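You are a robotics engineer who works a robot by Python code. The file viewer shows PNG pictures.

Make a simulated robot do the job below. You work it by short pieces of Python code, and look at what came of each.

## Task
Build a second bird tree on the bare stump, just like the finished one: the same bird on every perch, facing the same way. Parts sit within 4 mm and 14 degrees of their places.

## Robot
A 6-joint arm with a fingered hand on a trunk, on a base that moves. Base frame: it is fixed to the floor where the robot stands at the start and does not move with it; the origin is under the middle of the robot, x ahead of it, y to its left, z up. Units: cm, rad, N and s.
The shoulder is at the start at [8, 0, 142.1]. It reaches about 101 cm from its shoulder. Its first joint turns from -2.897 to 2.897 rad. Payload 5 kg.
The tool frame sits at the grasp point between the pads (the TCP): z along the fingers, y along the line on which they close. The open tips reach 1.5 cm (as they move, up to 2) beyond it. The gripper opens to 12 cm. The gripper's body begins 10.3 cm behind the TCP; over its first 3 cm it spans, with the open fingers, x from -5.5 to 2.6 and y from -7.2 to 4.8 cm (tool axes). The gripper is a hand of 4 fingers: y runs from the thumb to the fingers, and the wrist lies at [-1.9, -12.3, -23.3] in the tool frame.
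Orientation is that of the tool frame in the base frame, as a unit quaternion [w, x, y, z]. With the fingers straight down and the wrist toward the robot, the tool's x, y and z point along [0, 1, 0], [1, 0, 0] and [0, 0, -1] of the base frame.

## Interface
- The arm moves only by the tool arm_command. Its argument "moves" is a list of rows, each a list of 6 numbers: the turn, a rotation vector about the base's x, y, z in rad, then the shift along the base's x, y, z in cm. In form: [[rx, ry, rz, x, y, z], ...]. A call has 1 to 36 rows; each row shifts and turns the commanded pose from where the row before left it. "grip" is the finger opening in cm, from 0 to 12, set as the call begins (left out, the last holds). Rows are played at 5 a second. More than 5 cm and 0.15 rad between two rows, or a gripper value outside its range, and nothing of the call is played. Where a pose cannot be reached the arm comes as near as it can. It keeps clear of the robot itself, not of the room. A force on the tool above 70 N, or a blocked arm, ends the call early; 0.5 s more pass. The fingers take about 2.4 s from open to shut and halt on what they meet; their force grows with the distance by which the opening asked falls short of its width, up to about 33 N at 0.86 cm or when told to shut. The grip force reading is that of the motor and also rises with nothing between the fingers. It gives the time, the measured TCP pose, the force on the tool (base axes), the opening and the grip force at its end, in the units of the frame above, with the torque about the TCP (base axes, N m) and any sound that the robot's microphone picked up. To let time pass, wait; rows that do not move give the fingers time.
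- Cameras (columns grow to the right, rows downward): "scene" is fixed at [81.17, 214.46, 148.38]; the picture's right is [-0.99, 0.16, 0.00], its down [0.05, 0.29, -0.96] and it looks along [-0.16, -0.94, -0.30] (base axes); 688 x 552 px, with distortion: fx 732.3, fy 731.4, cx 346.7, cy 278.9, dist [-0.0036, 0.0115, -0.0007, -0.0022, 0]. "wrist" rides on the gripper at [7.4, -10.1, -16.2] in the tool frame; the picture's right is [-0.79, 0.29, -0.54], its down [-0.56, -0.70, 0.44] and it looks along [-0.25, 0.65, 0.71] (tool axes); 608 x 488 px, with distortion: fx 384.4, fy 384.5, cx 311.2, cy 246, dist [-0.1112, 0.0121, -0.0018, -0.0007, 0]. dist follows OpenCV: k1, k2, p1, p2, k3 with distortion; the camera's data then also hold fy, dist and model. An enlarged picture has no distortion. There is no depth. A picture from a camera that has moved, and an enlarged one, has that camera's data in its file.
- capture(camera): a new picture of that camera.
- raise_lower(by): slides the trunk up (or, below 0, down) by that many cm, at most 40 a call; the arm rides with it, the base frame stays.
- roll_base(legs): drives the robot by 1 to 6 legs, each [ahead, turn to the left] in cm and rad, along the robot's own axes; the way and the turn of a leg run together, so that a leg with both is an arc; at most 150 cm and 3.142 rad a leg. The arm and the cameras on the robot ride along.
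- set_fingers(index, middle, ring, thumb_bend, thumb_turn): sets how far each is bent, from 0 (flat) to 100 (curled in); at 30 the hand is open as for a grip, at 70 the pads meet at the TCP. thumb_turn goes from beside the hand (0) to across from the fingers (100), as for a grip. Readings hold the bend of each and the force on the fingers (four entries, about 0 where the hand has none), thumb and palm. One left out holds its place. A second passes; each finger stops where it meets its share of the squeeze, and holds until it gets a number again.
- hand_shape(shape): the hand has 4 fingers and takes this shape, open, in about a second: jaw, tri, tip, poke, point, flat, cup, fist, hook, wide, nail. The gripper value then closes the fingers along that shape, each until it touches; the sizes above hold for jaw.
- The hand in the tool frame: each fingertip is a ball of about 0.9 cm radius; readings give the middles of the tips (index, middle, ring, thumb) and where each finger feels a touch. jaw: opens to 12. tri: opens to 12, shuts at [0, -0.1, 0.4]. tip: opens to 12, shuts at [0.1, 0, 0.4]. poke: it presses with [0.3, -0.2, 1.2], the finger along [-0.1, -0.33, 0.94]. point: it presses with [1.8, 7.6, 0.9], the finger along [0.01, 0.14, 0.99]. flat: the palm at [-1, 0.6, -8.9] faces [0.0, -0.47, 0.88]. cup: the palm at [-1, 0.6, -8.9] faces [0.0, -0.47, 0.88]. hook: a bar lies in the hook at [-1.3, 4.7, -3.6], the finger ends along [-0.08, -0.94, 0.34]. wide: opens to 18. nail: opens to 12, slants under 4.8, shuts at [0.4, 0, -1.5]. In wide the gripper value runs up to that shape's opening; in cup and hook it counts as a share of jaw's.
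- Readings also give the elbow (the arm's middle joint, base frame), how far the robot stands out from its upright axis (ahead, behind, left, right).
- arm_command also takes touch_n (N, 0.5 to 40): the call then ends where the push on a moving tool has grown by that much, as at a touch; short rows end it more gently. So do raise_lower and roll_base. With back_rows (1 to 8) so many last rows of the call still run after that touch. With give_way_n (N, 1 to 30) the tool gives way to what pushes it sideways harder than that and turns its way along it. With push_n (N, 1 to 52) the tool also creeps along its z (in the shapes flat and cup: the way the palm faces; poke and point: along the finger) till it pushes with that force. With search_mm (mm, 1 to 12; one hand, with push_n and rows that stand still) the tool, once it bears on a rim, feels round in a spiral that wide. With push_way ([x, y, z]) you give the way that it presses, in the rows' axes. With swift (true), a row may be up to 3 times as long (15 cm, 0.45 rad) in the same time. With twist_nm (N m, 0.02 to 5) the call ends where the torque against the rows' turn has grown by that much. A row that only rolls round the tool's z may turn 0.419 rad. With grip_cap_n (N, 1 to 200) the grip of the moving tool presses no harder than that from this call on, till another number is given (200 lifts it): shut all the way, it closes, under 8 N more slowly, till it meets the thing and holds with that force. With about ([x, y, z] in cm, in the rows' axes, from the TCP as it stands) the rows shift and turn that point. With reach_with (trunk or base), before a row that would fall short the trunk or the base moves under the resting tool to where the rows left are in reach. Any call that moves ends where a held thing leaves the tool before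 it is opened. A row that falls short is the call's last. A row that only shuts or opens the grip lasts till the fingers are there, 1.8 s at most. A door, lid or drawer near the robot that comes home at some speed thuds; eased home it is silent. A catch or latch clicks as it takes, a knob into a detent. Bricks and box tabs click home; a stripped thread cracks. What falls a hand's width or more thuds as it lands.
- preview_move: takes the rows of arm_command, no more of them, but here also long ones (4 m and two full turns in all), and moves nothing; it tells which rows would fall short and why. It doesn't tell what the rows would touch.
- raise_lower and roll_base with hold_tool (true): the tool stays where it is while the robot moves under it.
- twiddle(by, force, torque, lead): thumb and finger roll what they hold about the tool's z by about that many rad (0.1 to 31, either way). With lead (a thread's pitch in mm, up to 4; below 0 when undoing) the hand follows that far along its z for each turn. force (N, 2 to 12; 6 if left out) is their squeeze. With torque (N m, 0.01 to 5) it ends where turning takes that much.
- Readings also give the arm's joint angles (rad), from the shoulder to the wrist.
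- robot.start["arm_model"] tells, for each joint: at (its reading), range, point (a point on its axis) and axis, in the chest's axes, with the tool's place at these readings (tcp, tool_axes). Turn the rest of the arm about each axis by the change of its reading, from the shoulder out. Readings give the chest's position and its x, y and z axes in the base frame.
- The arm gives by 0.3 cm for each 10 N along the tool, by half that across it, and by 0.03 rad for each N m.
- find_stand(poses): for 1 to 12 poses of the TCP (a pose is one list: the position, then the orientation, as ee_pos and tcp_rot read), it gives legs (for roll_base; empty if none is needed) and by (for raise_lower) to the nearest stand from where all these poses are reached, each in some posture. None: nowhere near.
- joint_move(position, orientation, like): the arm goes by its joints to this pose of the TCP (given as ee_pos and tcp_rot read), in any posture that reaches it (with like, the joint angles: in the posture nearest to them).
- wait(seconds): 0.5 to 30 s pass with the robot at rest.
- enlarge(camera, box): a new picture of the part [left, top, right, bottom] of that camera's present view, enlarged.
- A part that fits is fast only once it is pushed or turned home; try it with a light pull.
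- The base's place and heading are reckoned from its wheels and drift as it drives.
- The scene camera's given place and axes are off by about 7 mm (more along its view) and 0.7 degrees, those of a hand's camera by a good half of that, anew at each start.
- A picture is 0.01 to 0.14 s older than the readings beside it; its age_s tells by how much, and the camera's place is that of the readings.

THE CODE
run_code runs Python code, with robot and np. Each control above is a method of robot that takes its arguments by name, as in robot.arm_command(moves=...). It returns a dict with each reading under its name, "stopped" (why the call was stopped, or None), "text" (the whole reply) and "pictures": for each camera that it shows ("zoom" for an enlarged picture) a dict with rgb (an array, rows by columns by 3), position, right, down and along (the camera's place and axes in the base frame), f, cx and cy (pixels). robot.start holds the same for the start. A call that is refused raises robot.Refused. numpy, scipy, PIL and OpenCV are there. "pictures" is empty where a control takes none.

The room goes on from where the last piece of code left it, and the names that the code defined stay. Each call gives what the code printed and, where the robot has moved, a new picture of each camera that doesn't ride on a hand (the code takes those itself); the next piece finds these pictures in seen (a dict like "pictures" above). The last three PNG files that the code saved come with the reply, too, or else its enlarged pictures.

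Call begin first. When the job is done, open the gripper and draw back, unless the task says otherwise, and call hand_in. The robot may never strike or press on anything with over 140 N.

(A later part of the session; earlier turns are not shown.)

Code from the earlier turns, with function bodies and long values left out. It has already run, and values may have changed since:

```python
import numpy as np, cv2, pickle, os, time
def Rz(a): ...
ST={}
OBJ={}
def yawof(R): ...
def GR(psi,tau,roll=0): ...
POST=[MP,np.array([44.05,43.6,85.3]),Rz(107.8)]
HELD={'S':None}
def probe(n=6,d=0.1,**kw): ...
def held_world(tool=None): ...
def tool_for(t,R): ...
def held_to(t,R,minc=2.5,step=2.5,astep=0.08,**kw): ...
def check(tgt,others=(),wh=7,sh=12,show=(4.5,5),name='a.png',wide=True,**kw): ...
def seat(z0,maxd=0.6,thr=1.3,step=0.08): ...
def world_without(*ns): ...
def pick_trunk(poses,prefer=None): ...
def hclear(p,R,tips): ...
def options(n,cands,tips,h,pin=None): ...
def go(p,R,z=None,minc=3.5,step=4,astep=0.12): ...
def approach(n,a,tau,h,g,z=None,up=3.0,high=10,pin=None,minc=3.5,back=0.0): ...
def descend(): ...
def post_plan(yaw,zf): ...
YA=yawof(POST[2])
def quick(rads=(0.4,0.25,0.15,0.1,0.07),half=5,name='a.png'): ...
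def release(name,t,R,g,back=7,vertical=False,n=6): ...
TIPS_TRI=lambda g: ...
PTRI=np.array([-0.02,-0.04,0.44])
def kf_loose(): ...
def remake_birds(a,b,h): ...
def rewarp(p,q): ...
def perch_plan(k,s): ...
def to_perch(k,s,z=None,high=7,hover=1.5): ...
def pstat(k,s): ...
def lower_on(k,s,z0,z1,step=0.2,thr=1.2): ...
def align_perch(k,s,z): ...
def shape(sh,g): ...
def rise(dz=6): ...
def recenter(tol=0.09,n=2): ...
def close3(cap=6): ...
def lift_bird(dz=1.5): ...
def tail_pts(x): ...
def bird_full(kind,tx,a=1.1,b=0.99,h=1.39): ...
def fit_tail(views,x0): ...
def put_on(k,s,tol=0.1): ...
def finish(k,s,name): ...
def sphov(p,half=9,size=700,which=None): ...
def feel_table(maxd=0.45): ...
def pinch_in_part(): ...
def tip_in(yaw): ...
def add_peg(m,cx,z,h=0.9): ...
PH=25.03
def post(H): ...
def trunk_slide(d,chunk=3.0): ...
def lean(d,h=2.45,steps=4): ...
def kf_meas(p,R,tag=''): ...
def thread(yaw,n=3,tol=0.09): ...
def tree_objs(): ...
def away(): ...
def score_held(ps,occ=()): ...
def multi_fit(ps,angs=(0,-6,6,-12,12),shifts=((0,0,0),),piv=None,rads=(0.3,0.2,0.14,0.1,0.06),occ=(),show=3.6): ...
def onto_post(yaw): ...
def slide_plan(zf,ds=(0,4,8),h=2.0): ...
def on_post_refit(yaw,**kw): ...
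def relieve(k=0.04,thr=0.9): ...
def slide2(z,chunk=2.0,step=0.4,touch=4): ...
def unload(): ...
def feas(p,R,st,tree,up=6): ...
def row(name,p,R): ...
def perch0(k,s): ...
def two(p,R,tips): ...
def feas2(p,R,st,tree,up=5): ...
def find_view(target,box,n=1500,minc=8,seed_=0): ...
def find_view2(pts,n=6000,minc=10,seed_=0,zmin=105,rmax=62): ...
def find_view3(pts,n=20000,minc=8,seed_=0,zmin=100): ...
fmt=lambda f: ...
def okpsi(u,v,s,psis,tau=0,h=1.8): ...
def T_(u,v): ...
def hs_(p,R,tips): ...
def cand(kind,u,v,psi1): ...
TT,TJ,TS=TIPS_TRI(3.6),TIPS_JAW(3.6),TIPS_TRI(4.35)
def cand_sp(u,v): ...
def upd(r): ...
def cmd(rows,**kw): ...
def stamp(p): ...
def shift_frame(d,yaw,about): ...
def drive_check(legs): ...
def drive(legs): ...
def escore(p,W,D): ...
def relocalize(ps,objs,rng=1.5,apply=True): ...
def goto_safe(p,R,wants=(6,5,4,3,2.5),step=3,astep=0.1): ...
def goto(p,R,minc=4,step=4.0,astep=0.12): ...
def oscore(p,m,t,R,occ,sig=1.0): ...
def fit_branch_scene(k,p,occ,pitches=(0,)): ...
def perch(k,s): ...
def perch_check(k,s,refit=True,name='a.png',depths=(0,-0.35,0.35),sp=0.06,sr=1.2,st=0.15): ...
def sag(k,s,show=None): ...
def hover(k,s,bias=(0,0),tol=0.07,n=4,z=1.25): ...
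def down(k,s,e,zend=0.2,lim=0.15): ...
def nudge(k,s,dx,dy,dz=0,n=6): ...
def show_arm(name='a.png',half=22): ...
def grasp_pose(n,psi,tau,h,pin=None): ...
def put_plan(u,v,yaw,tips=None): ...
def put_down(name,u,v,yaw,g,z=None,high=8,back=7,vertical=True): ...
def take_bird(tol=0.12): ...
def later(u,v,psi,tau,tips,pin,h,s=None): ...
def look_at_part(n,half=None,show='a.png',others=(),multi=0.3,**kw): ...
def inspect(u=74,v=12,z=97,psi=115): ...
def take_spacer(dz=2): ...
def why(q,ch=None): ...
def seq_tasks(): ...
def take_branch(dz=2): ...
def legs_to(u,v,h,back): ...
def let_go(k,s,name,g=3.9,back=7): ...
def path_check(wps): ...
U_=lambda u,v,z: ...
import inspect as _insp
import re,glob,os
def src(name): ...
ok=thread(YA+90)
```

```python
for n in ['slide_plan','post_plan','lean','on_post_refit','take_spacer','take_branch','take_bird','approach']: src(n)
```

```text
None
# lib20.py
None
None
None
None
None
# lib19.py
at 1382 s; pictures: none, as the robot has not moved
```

```python
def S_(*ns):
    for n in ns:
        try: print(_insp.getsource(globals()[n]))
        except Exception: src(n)
S_('slide_plan','relieve','lean','on_post_refit','take_spacer','take_branch','take_bird','relook')
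hs=HELD['S'];HELD['S']=None
t,R=held_world()
print([ (z,hclear(*tool_for(POST[1]+[0,0,z],R),ST['fingertips'])[:2]) for z in [21,19,17,16,15]]);HELD['S']=hs
```

```text
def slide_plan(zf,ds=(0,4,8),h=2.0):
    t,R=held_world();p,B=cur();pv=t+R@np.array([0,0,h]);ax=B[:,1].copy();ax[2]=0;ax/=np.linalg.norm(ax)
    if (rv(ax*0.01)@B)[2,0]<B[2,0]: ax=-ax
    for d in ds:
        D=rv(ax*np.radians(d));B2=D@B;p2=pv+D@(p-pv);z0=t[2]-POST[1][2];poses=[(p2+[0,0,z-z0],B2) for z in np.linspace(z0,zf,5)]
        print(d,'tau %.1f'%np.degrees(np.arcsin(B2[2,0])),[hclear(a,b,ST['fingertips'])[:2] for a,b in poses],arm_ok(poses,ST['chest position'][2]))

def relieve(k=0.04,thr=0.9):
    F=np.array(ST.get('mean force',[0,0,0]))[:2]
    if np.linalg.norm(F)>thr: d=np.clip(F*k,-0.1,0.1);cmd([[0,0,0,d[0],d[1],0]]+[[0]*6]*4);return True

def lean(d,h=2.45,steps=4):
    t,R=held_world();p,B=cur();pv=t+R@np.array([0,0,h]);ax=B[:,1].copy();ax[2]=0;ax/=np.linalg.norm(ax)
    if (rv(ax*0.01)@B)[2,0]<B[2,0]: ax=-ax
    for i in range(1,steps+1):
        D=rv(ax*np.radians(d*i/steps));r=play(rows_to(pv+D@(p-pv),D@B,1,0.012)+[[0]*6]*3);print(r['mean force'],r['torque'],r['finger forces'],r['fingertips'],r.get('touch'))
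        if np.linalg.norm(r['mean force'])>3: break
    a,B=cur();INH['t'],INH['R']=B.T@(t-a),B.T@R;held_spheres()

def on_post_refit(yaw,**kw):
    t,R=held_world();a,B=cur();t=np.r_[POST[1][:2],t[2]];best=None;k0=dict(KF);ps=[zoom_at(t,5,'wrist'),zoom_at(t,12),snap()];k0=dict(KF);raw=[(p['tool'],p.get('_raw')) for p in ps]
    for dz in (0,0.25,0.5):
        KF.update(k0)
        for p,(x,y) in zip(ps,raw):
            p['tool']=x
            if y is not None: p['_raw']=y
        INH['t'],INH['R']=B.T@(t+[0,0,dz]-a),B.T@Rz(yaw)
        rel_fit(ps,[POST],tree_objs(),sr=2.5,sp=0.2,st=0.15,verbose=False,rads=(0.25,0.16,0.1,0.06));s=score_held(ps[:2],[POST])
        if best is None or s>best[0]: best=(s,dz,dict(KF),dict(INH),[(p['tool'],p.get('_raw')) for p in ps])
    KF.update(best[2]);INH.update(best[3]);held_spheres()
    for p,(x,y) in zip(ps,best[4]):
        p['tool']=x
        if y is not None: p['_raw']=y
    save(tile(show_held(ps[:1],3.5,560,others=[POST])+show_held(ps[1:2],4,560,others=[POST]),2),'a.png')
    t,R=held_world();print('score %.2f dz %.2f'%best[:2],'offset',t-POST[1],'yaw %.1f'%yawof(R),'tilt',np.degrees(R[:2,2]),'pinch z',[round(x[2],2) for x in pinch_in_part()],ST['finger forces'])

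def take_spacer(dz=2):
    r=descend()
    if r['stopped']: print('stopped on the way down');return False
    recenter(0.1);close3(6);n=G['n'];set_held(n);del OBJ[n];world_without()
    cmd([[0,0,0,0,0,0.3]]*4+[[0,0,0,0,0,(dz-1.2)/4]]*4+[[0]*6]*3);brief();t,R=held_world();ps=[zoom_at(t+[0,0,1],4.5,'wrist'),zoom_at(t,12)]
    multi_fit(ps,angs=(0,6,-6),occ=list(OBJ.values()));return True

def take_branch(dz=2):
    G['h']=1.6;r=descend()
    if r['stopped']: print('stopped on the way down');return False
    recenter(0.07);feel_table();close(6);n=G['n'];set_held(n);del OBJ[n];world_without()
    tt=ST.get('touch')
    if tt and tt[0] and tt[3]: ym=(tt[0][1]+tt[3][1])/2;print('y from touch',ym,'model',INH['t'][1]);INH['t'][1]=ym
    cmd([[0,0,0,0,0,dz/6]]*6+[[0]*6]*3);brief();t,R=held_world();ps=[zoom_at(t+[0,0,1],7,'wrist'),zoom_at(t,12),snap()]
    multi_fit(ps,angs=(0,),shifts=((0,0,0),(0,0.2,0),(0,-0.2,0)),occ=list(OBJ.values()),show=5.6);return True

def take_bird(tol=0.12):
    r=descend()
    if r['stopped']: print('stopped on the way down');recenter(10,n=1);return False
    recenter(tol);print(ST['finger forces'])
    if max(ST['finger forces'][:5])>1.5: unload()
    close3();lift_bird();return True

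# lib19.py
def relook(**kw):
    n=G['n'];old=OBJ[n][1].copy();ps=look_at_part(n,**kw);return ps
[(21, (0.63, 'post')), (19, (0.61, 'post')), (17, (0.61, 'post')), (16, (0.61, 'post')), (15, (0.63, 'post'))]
at 1382 s; pictures: none, as the robot has not moved
```

```python
ok=slide2(15.7);print(ok)
ps=check([POST],wh=7,show=(5,6),sr=2,others=tree_objs());print(held_world()[0]-POST[1])
```

```text
z 20.12 off [0.021 0.038] F [-1.28, 0.95, 0.85] T [0.03, -0.01, 0.02] ff 5.9 4.6 tips [0.06, 2.28, 0.5] [0.03, -2.42, 0.38] 
z 18.11 off [-0.022  0.072] F [0.56, -0.38, -0.37] T [0.0, 0.01, 0.03] ff 5.2 5.5 tips [0.09, 2.18, 0.38] [-0.04, -2.43, 0.42] 
z 16.11 off [-0.016  0.066] F [-0.29, 0.11, -0.55] T [-0.02, -0.03, -0.02] ff 5.0 5.0 tips [0.09, 2.31, 0.46] [0.1, -2.38, 0.37] 
z 15.69 off [-0.012  0.062] F [1.04, -0.61, -0.23] T [-0.03, 0.03, -0.01] ff 4.5 5.1 tips [0.09, 2.31, 0.46] [0.09, -2.39, 0.37] 
True
   fit [(549, 116, 133, 0.58), (550, 262, 306, 0.46), (551, 160, 176, 0.33), (549, 140, 143, 0.6), (550, 15, 18, 0.42), (551, 170, 181, 0.31)]
in-hand change [ 0.066 -0.021 -0.1    1.308  0.524  0.539] tool [ 0.002  0.049 -0.078] [-0.003 -0.064  0.029] scene [ 0.134 -0.027 -0.005] 
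 held at [ 44.157  43.671 101.209] yaw -163.10 tilt [-0.275  1.804]
[ 0.022  0.021 15.716]
at 1392 s; pictures: scene, a.png
```

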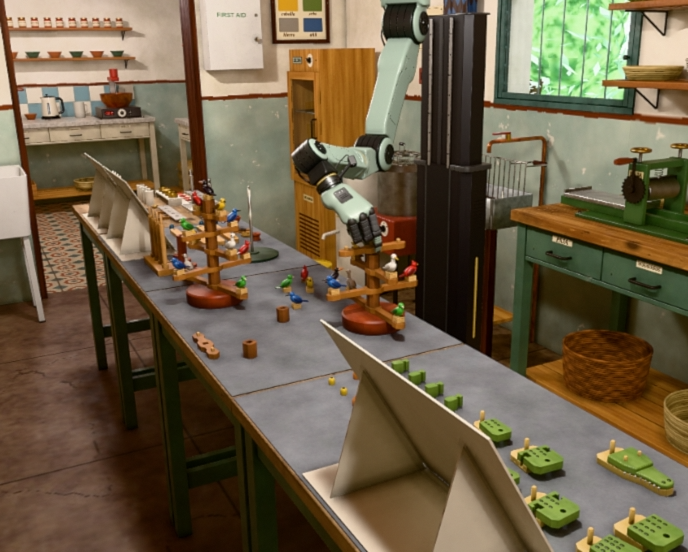

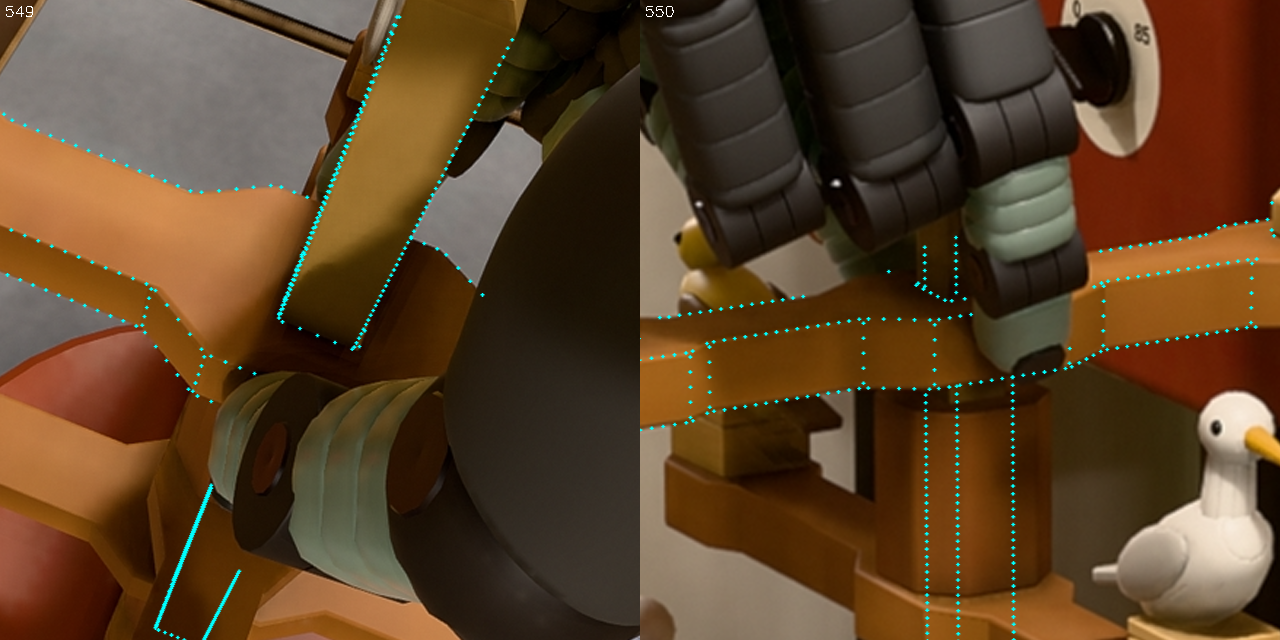

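```python
slide2(15.25);print(seat(0,maxd=.4,thr=1.0))
```

```text
z 15.25 off [0.026 0.018] F [-0.23, 0.0, -0.29] T [-0.02, 0.0, -0.02] ff 4.8 4.8 tips [0.11, 2.18, 0.38] [0.09, -2.39, 0.37] 
z 15.17 off [0.026 0.018] F [-0.2, -0.11, -0.51] T [0.0, 0.01, 0.04] ff 4.8 4.9 tips [0.11, 2.18, 0.38] [0.09, -2.39, 0.37] 
z 15.09 off [0.03  0.017] F [-0.12, -0.2, -0.69] T [-0.01, -0.01, 0.02] ff 4.8 4.8 tips [0.11, 2.18, 0.38] [0.09, -2.39, 0.37] 
z 15.01 off [0.034 0.015] F [-0.09, 0.07, 1.32] T [-0.05, 0.0, 0.05] ff 5.3 5.4 tips [0.11, 2.18, 0.38] [0.09, -2.39, 0.37] 
True
at 1398 s; pictures: scene
```

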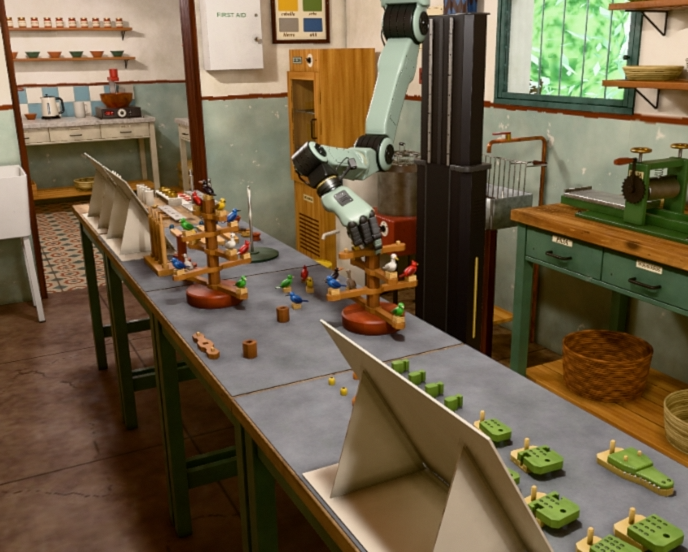

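```python
release('L4',POST[1]+[0,0,15],Rz(YA+90),4.6)
kf_loose()
ps=look_at_part('L4',sz=0.2,others=[POST,OBJ['L3']]);print(OBJ['L4'][1]-POST[1],yawof(OBJ['L4'][2]))
away()
```

```text
hand tip 4.74 [54.0, 93.0, 95.0, 54.0, 100.0] [[0.04, 3.21, 0.53], [-1.15, -0.52, -5.63], [-3.38, -0.75, -6.6], [-0.03, -3.29, 0.27]]
t 1402.5 pos [46.9, 44.116, 109.11] F [0.2, -0.1, -0.2] T [0.01, 0.01, -0.01] open 4.74 gf 0.0 ff [0.0, 0.0, 0.0, 0.0, 0.0, 0.0] stop None
L4 scores [0.66, 0.69, 0.67, 0.42, 0.66, 0.69, 0.41, 0.66, 0.66] [0.69, 0.64] moved [ 0.101 -0.048  0.07 ] -0.0 tool [-0.171  0.082  0.083]
[ 0.101 -0.048 15.07 ] -162.659458540005
(8.227967647463457, 'parts')
(12.554274005367219, 'parts')
at 1405 s; pictures: scene, a.png
```

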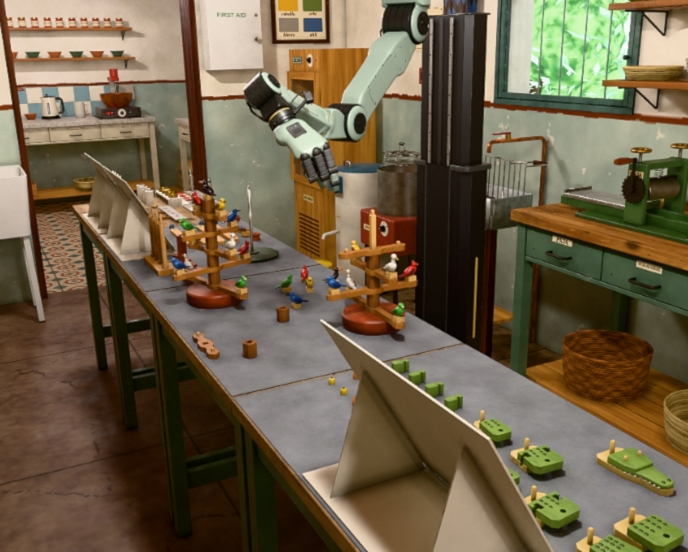

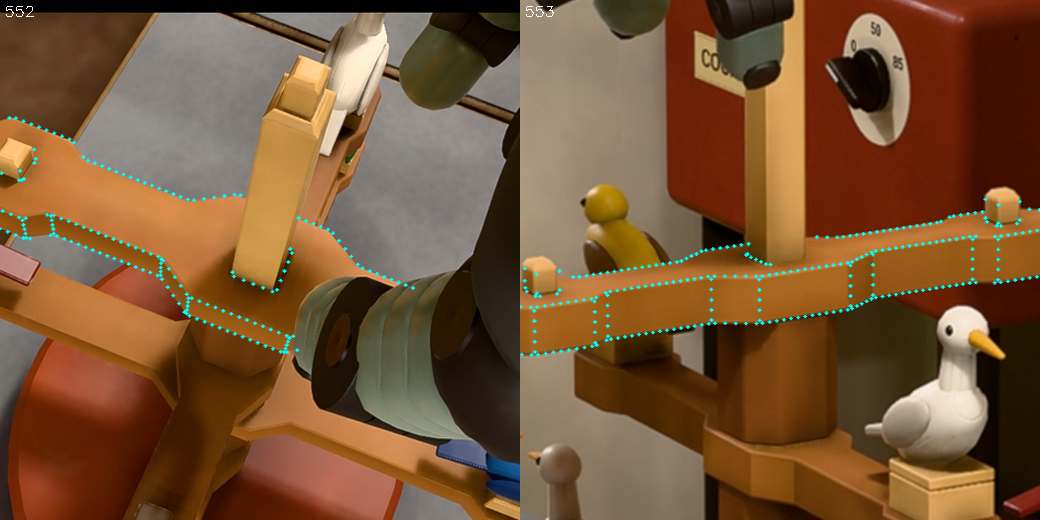

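```python
OBJ['L4'][1]=POST[1]+[0.03,0,15];OBJ['L4'][2]=Rz(YA+90)
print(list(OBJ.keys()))
S_('options','pick_trunk','grasp_pose','go','goto','rise','shape','trunk','hclear','arm_ok')
```

```text
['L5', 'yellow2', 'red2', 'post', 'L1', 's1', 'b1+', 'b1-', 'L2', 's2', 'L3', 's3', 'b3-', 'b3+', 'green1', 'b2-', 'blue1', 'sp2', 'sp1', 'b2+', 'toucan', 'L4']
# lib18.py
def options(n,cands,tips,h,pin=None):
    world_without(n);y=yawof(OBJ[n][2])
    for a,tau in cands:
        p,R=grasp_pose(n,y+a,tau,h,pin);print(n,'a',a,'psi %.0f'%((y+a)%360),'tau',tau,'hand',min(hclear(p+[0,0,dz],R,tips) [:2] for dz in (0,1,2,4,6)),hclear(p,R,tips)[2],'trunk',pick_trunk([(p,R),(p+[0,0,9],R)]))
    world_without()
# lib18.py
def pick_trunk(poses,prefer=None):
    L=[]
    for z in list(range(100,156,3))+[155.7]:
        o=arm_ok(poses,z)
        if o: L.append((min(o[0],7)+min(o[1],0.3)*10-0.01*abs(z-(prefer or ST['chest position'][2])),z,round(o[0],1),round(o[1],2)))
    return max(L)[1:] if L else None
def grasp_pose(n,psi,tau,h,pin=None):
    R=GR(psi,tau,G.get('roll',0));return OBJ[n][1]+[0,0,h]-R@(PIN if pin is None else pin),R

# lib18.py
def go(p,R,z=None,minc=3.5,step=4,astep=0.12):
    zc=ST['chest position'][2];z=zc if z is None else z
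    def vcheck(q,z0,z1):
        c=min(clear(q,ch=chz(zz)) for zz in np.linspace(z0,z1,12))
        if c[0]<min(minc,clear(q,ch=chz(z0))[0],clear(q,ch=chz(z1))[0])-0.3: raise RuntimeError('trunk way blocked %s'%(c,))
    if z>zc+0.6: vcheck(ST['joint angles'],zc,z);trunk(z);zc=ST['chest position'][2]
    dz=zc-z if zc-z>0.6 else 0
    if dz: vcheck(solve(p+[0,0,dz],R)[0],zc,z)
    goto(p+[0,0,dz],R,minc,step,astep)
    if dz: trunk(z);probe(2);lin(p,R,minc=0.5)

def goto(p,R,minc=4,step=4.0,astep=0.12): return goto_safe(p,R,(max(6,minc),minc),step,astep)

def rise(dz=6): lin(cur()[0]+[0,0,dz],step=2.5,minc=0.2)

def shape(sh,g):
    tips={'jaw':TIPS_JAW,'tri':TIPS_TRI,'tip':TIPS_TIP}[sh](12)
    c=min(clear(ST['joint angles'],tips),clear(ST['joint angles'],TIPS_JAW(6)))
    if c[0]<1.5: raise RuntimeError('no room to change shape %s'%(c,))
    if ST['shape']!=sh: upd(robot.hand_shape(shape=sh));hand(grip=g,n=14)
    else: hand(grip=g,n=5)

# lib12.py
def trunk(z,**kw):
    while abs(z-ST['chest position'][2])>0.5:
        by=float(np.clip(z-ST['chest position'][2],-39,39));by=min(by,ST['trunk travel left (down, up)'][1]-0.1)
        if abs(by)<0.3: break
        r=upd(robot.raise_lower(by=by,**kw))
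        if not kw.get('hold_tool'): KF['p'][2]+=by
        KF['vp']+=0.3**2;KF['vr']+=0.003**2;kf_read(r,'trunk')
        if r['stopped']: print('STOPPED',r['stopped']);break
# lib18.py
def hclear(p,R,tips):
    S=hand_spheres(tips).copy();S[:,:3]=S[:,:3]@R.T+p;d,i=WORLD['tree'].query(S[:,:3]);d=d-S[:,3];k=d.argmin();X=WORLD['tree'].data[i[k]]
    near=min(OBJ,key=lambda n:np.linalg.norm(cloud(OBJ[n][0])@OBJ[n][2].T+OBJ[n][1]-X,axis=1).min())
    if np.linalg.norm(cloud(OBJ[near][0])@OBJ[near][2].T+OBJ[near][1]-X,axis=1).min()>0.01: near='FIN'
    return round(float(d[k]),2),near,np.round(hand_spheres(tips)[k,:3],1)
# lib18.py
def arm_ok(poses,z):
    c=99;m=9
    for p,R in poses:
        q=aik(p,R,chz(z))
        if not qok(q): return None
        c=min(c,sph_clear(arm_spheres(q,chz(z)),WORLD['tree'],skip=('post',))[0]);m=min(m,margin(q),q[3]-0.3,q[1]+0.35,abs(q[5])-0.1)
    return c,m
at 1405 s; pictures: none, as the robot has not moved
```

```python
print(TT if not callable(TT) else 'fn')
tips=TIPS_TRI(4.35)
options('sp2',[(172,20),(172,24),(172,28),(180,24),(165,24)],tips,2.3,PTRI)
world_without()
for tau in (16,20,24,28):
  for psi in (99,107):
    R=GR(psi,tau);poses=[(POST[1]+[0,0,z+2.3]-R@PTRI,R) for z in np.linspace(PH+4,16.5,6)]
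    print(tau,psi,[hclear(p,R,TIPS_TRI(2.9))[0] for p,R in poses],pick_trunk(poses))
```

```text
[[1.08, 2.68, 0.5], [-1.13, 2.7, 0.47], [-3.25, -0.82, -6.55], [0, -2.75, 0.37]]
sp2 a 172 psi 106 tau 20 hand (3.48, 'FIN') [ -4.   2. -10.] trunk (155.7, 9.2, np.float64(0.52))
sp2 a 172 psi 106 tau 24 hand (2.97, 'FIN') [ -4.   2. -10.] trunk (155.7, 10.2, np.float64(0.48))
sp2 a 172 psi 106 tau 28 hand (2.55, 'FIN') [ -4.   2. -10.] trunk (155.7, 11.2, np.float64(0.43))
sp2 a 180 psi 114 tau 24 hand (2.47, 'FIN') [ -4.   2. -10.] trunk (155.7, 12.2, np.float64(0.5))
sp2 a 165 psi 99 tau 24 hand (3.21, 'blue1') [-3.3 -0.2 -4.6] trunk (155.7, 8.3, np.float64(0.49))
16 99 [4.67, 2.57, 1.17, 0.83, 0.83, 0.82] (155.7, 15.9, 0.2)
16 107 [4.68, 2.58, 1.21, 0.86, 0.85, 0.85] (155.7, 15.9, 0.25)
20 99 [4.61, 2.51, 1.17, 0.83, 0.83, 0.82] (155.7, 16.0, 0.25)
20 107 [4.61, 2.52, 1.21, 0.86, 0.85, 0.85] (155.7, 16.0, 0.3)
24 99 [4.54, 2.45, 1.17, 0.83, 0.83, 0.82] (155.7, 16.3, 0.32)
24 107 [4.55, 2.46, 1.21, 0.86, 0.85, 0.85] (155.7, 16.3, 0.36)
28 99 [4.47, 2.4, 1.17, 0.83, 0.83, 0.82] (155.7, 16.5, np.float64(0.38))
28 107 [4.48, 2.41, 1.21, 0.86, 0.85, 0.85] (155.7, 16.5, np.float64(0.37))
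at 1405 s; pictures: none, as the robot has not moved
```

```python
shape('tri',4.3)
ps=approach('sp2',172,22,2.3,4.35,z=155.7,up=3.5,high=9,pin=PTRI);print(OBJ['sp2'][1],yawof(OBJ['sp2'][2]))
```

```text
hand tri 4.35 [55.0, 56.0, 95.0, 55.0, 100.0] [[1.07, 3.07, 0.48], [-1.08, 2.97, 0.49], [-3.29, -0.83, -6.52], [-0.06, -3.22, 0.33]]
path clearance 6.5 [array([67., 36., 94.])]
way down (4.413952608578603, 'table')
sp2 scores [0.76] [0.81, 0.72] moved [-0.011 -0.064 -0.023] -0.5 tool [0.076 0.109 0.013]
[66.54  35.899 81.829] -66.4598316092768
at 1418 s; pictures: scene, a.png
```

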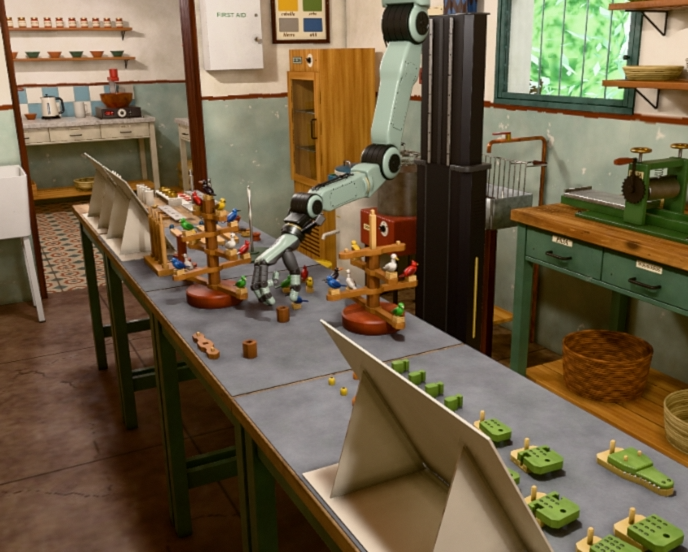

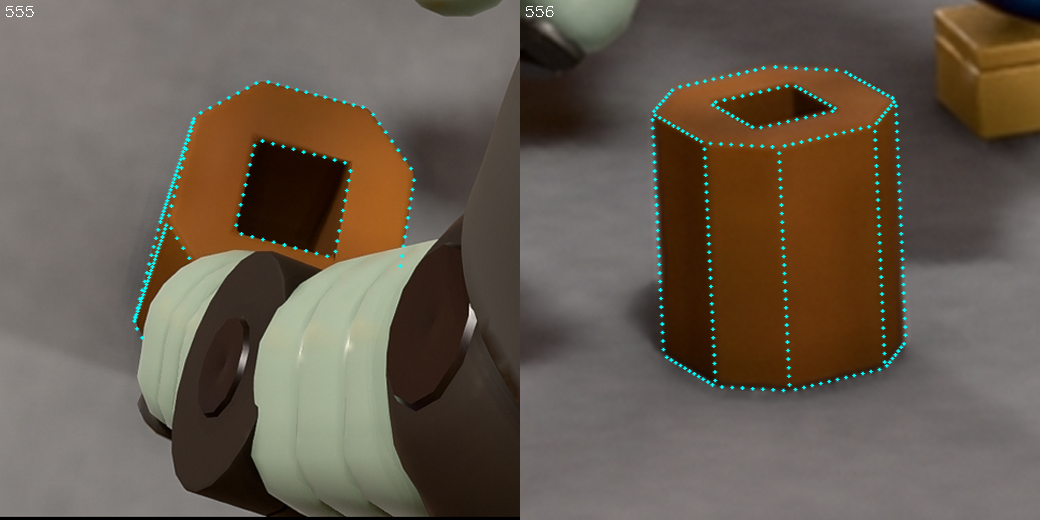

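```python
print(take_spacer())
t,R=held_world();print(t,yawof(R),np.degrees(R[:2,2]),pinch_in_part())
```

```text
hand clearance (3.23, 'FIN', array([ -4.,   2., -10.]))
t 1420.3 pos [66.689, 35.547, 84.54] F [-1.3, 0.51, -0.7] T [0.0, 0.0, 0.01] open 4.35 gf 0.1 ff [0.0, 0.1, 0.1, 0.1, 0.0, 0.1] stop None
sp2 scores [0.7] [0.67, 0.74] moved [0.002 0.005 0.   ] 0.1 tool [ 0.064 -0.073 -0.019]
grasp error (tool axes) [-0.1    0.038 -0.018] z -0.02
sp2 scores [0.71] [0.68, 0.74] moved [ 0.002 -0.01  -0.004] 0.2 tool [0.003 0.058 0.08 ]
grasp error (tool axes) [ 0.071  0.026 -0.059] z 0.08
t 1424.9 pos [66.571, 35.678, 84.71] F [0.1, 0.1, 0.5] T [-0.02, -0.02, 0.03] open 2.55 gf 6.2 ff [3.1, 2.8, 0.0, 0.0, 5.1, 0.0] stop None
[[1.08, 2.06, 0.45], [-1.03, 2.0, 0.4], [-3.28, -0.46, -7.77], [0.09, -2.4, 0.23]] [[1.01, 1.27, 0.33], [-0.63, 1.34, 0.62], None, [0.16, -1.58, 0.4]]
t 1427.2 pos [66.501, 35.699, 86.56] F [0.1, -0.1, -1.0] T [0.01, 0.04, -0.01] open 2.55 gf 5.8 ff [3.1, 2.5, 0.0, 0.0, 4.8, 0.1] stop None
[(np.float64(0.69), 0, (0, 0, 0)), (np.float64(0.69), -6, (0, 0, 0)), (np.float64(0.69), 6, (0, 0, 0))]
world [66.52  36.215 83.813] yaw -63.4 tilt [ 2.251 -3.895] eff tau 17.6 [array([-0.606,  1.426,  2.819]), array([0.877, 1.12 , 2.201]), array([-0.377, -1.628,  2.492])]
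True
[66.52  36.215 83.813] -63.39618742752249 [ 2.251 -3.895] [array([-0.606,  1.426,  2.819]), array([0.877, 1.12 , 2.201]), array([-0.377, -1.628,  2.492])]
at 1427 s; pictures: scene, b.png, a.png
```

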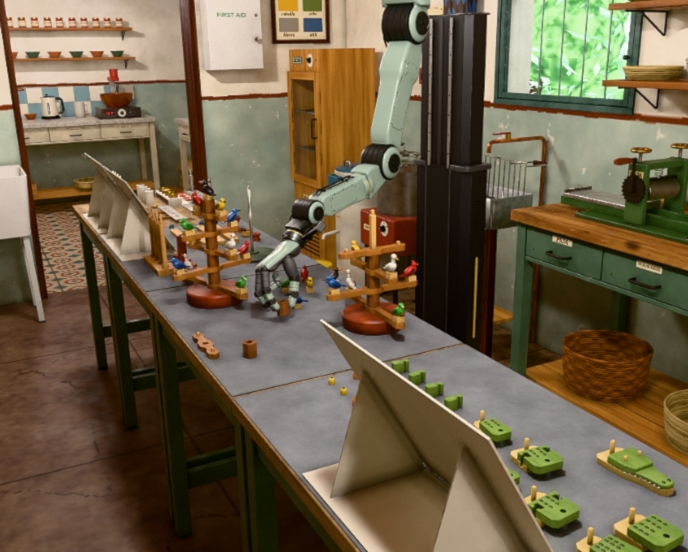

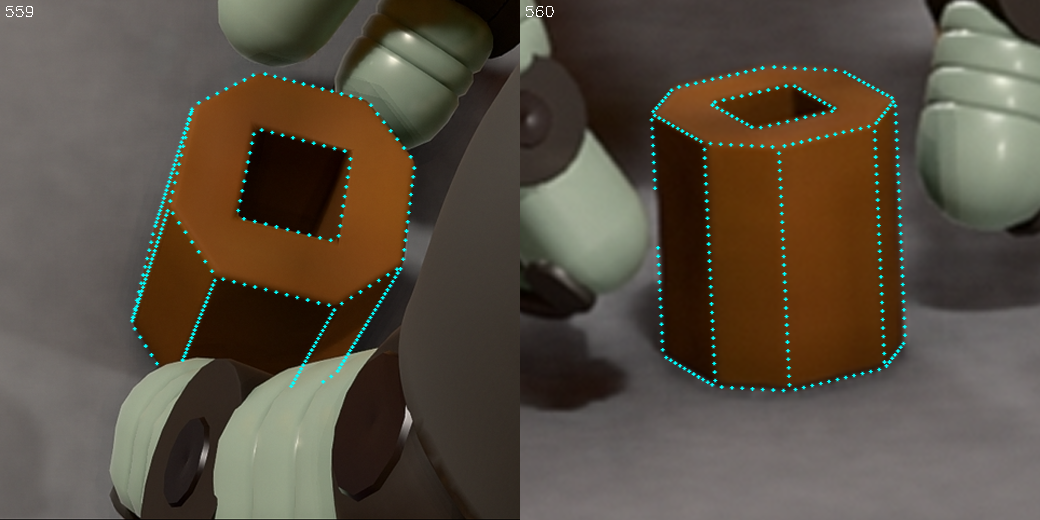

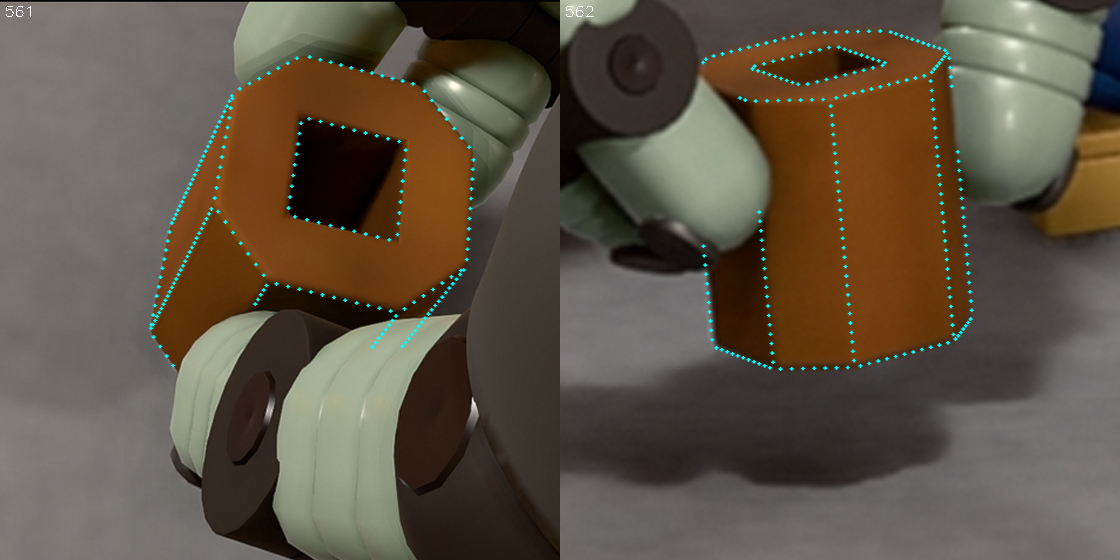

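```python
rise(6)
post_plan(YA+180,16.4)
S_('quick','inspect','multi_fit','to_perch','perch_plan','perch_check','hover','down','nudge','let_go')
```

```text
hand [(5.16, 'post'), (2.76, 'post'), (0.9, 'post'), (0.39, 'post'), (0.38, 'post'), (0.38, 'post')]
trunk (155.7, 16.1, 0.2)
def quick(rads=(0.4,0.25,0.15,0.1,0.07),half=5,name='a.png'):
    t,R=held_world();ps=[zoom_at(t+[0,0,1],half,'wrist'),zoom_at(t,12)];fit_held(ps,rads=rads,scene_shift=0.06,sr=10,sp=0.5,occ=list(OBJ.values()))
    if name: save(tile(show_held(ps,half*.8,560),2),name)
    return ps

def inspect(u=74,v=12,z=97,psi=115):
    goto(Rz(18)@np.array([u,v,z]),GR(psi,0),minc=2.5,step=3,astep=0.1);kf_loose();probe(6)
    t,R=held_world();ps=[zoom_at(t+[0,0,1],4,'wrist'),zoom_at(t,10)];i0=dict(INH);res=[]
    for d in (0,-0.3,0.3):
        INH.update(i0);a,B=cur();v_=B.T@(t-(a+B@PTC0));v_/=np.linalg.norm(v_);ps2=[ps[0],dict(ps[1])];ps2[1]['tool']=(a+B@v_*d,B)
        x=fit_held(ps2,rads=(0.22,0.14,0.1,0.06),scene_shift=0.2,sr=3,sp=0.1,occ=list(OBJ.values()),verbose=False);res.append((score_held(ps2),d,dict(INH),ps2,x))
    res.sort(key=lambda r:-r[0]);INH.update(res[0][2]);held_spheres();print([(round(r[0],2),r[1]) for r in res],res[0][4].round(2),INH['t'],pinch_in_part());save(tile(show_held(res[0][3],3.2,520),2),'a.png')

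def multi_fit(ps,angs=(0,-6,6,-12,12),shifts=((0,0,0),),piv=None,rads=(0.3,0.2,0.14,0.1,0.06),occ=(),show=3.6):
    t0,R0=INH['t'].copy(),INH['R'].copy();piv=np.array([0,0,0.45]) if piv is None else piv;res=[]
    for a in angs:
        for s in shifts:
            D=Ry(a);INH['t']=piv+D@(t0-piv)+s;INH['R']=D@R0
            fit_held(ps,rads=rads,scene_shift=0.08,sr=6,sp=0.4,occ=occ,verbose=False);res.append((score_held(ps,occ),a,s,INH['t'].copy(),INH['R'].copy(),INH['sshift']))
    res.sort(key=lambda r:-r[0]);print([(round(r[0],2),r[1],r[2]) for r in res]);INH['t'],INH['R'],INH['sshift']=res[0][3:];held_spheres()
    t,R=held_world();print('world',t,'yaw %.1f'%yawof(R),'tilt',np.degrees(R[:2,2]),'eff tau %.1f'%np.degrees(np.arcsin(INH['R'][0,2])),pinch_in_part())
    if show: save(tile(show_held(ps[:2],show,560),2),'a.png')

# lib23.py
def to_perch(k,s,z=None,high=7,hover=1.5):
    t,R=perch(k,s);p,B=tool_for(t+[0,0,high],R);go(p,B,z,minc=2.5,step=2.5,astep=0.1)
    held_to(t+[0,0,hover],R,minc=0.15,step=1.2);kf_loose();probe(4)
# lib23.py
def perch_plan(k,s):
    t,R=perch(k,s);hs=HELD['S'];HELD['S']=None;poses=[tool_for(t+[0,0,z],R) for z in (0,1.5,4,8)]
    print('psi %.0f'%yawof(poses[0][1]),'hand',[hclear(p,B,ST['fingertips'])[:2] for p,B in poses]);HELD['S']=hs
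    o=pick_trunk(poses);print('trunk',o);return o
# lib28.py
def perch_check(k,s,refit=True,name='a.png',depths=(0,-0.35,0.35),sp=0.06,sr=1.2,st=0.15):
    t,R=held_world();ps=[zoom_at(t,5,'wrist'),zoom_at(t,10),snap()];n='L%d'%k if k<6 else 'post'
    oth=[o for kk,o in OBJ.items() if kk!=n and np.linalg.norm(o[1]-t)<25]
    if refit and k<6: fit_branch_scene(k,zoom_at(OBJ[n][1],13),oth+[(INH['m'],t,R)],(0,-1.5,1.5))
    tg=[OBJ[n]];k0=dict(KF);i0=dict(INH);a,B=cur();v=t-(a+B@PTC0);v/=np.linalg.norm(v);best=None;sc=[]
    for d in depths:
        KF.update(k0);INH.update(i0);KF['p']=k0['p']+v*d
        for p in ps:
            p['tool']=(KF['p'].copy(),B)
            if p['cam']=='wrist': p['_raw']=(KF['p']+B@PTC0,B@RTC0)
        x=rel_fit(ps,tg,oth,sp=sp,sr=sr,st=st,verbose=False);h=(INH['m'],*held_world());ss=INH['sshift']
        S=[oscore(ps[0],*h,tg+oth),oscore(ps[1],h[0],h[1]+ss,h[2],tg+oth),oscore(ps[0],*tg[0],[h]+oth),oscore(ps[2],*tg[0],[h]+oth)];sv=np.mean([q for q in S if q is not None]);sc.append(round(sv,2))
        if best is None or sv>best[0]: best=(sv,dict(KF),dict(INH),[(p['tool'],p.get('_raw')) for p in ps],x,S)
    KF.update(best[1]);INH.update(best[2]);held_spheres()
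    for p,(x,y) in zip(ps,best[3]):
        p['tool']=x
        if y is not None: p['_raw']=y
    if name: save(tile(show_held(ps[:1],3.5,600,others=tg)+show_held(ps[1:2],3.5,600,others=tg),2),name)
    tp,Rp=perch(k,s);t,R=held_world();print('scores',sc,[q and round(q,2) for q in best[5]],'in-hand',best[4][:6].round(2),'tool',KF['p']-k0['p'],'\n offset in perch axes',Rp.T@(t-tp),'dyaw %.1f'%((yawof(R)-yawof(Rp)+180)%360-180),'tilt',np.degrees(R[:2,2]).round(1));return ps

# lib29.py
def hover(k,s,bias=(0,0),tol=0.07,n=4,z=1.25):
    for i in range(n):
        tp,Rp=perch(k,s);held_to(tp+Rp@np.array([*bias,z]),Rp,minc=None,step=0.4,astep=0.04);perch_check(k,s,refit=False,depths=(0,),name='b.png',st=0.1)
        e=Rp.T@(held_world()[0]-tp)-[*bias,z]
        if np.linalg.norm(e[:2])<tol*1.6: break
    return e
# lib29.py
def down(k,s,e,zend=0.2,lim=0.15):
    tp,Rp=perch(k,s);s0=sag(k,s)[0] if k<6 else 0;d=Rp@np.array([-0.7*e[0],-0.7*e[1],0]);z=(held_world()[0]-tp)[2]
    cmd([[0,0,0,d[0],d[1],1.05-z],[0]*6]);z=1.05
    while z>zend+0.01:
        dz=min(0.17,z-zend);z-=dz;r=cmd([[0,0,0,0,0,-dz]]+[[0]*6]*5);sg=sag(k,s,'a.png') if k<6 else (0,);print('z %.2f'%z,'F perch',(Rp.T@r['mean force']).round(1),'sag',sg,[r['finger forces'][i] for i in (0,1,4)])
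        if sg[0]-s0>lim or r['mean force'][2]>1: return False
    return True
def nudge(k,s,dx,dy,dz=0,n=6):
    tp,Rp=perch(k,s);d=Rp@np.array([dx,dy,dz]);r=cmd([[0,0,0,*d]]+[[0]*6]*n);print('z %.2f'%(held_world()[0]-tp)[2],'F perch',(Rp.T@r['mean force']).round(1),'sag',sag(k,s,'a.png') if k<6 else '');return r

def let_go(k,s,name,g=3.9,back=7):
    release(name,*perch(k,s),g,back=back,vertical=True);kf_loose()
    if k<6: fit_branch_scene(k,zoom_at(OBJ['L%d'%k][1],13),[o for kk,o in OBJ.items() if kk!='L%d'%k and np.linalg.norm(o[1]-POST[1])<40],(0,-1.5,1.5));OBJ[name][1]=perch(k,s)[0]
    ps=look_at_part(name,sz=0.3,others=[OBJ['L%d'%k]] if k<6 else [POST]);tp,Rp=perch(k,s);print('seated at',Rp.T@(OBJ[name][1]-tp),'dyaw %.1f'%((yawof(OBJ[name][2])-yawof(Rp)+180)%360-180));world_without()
at 1428 s; pictures: scene
```

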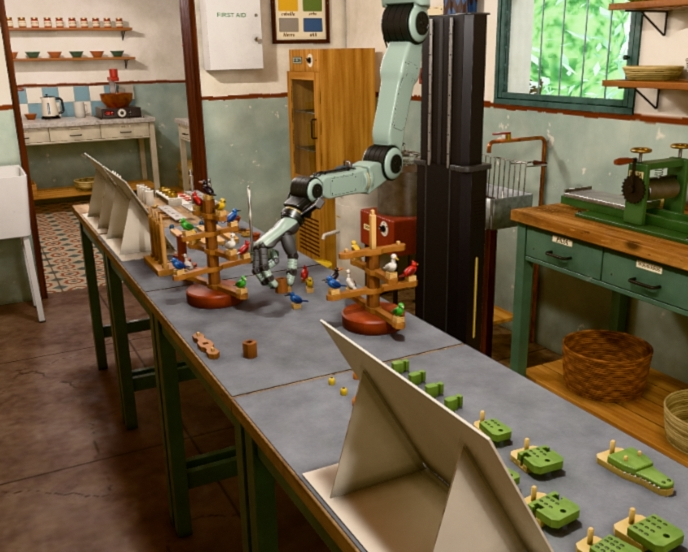

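```python
p,B=tool_for(POST[1]+[0,0,16.4],Rz(YA+180));hs=HELD['S'];HELD['S']=None;print(hclear(p,B,ST['fingertips']));HELD['S']=hs
p,B=tool_for(POST[1]+[0,0,PH+5],Rz(YA+180));go(p,B,155.7,minc=3,step=2.5,astep=0.1);kf_loose();probe(4)
ps=quick();t,R=held_world();print(t-POST[1],yawof(R),np.degrees(R[:2,2]),pinch_in_part(),ST['finger forces'])
```

```text
(0.38, 'post', array([-1. ,  1.9,  0.4]))
path clearance 6.0 [array([ 51.,  53., 122.]), array([ 44.,  43., 118.])]
   fit [(563, 199, 211, 0.62), (564, 214, 247, 0.36)]
held: change [ 0.105 -0.142 -0.145  1.234  0.95   0.16 ] scene shift [-0.126  0.009  0.097] | in tool [-0.54  -0.164  2.619] | world [ 43.875  43.664 115.69 ] yaw -72.37 tilt [ 1.466 -0.976]
[-0.259  0.014 30.196] -72.37439275397483 [ 1.466 -0.976] [array([-0.588,  1.548,  2.671]), array([1.045, 1.198, 2.076]), array([-0.403, -1.544,  2.301])] [3.2, 2.2, 0.0, 0.0, 4.8, 0.0]
at 1436 s; pictures: scene, a.png
```

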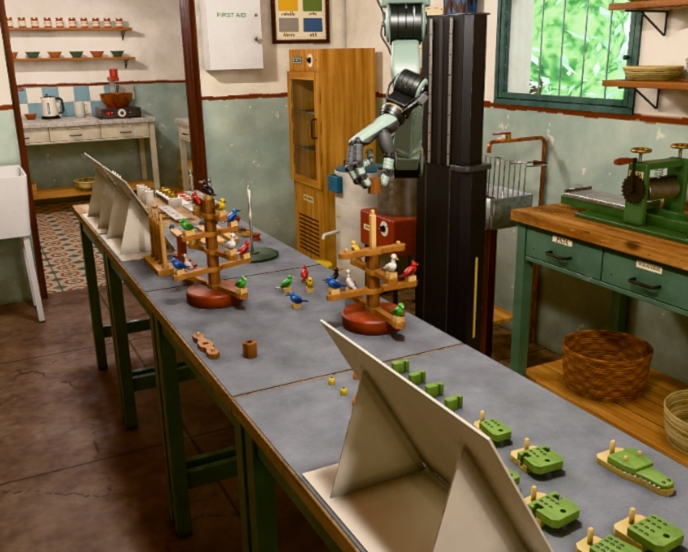

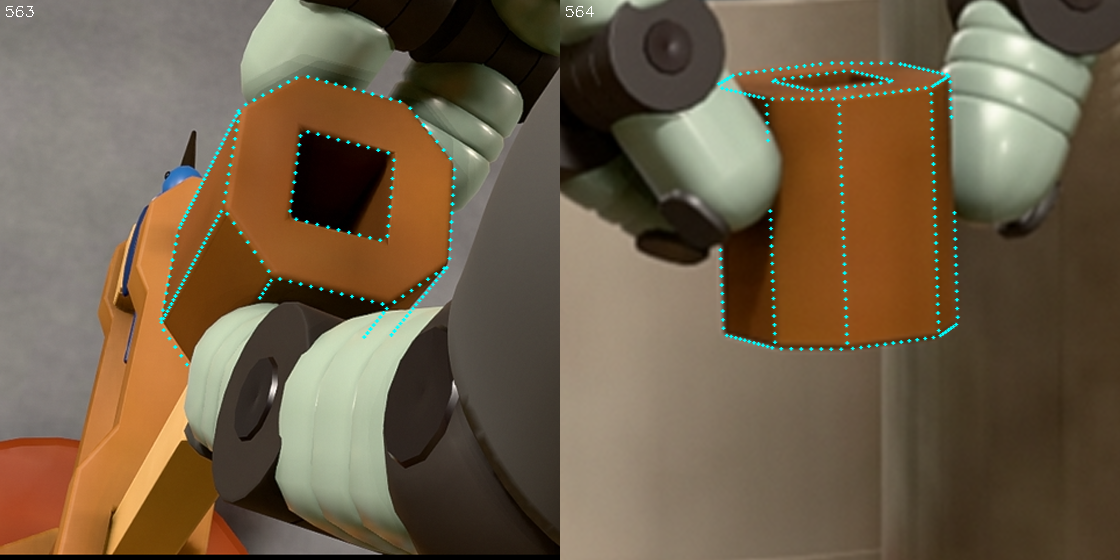

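```python
ok=onto_post(YA+180);print(ok)
```

```text
offset [-0.205 -0.067 26.797] tilt [-0.717 -0.41 ]
offset [ 0.118  0.046 26.492] tilt [-0.042 -0.165]
z 25.28 off [0.004 0.002] F [-0.2, 0.0, 0.2] T [0.02, -0.01, 0.03] ff 3.1 4.2 tips [1.08, 2.06, 0.45] [0.09, -2.4, 0.23] 
offset [-0.136 -0.17  25.264] tilt [-0.799  2.038]
True
at 1440 s; pictures: scene, b.png, a.png
```

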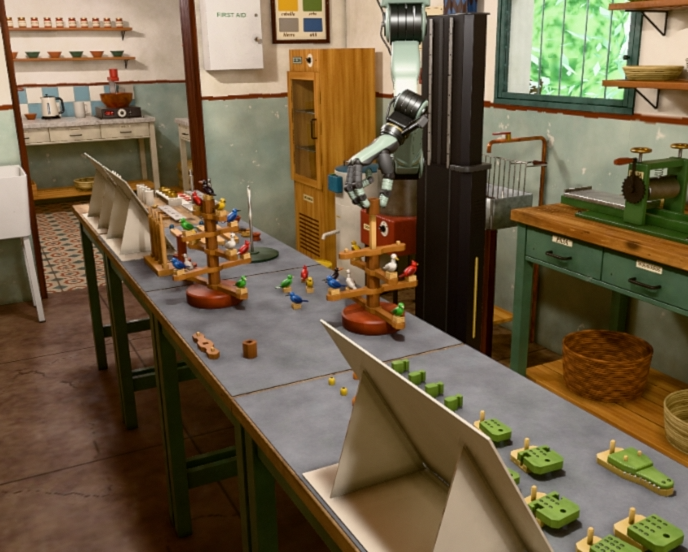

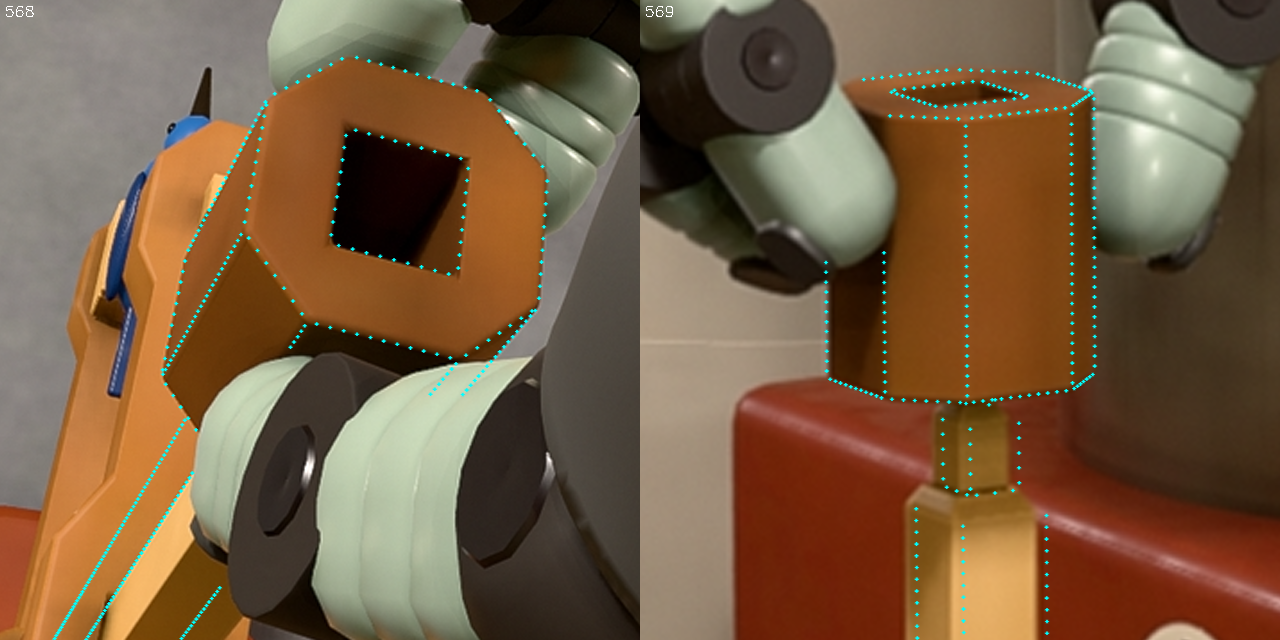

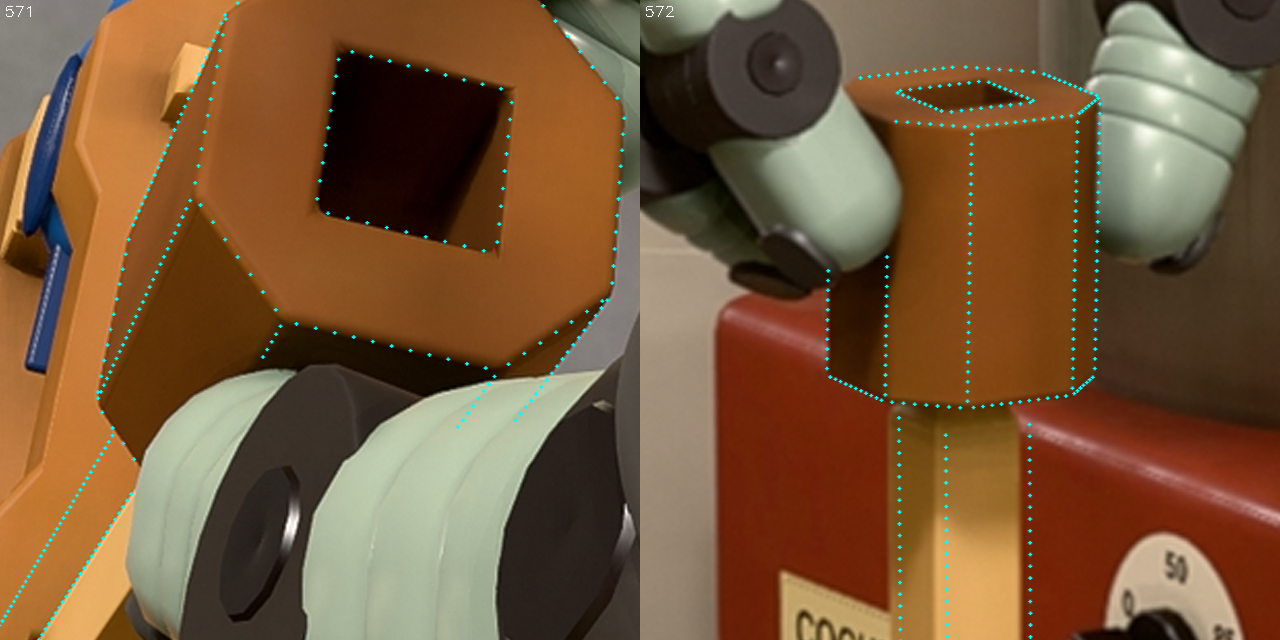

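```python
held_to(POST[1]+[0,0,PH+0.25],YA+180,minc=None,step=0.1,astep=0.02)
ps=check([POST],wh=6,show=(3.5,4),sr=2,st=0.15,others=tree_objs(),name='c.png',verbose=False);print('offset',held_world()[0]-POST[1],'tilt',np.degrees(held_world()[1][:2,2]))
ok=thread(YA+180);print(ok)
```

```text
offset [ 0.068 -0.048 25.422] tilt [-0.126  0.22 ]
z 24.87 off [ 0.068 -0.048] F [0.39, -0.6, 0.1] T [-0.02, 0.0, -0.04] ff 2.8 4.2 tips [1.08, 2.06, 0.45] [-0.04, -2.39, 0.36] stopped in row 4: the force on
   fit [(577, 203, 217, 0.55), (578, 213, 242, 0.38), (579, 206, 217, 0.42), (577, 28, 87, 0.2), (578, 167, 167, 0.37), (579, 41, 87, 0.69)]
in-hand change [ 0.027 -0.012 -0.212 -0.563 -4.379 -0.001] tool [-0.065  0.023  0.008] [-0.009 -0.001  0.009] scene [ 0.133 -0.027  0.002] 
 held at [ 44.176  43.527 110.563] yaw -72.74 tilt [-1.16  4.52]
offset [ 0.042 -0.123 25.07 ]
False
at 1442 s; pictures: scene, c.png, a.png
```

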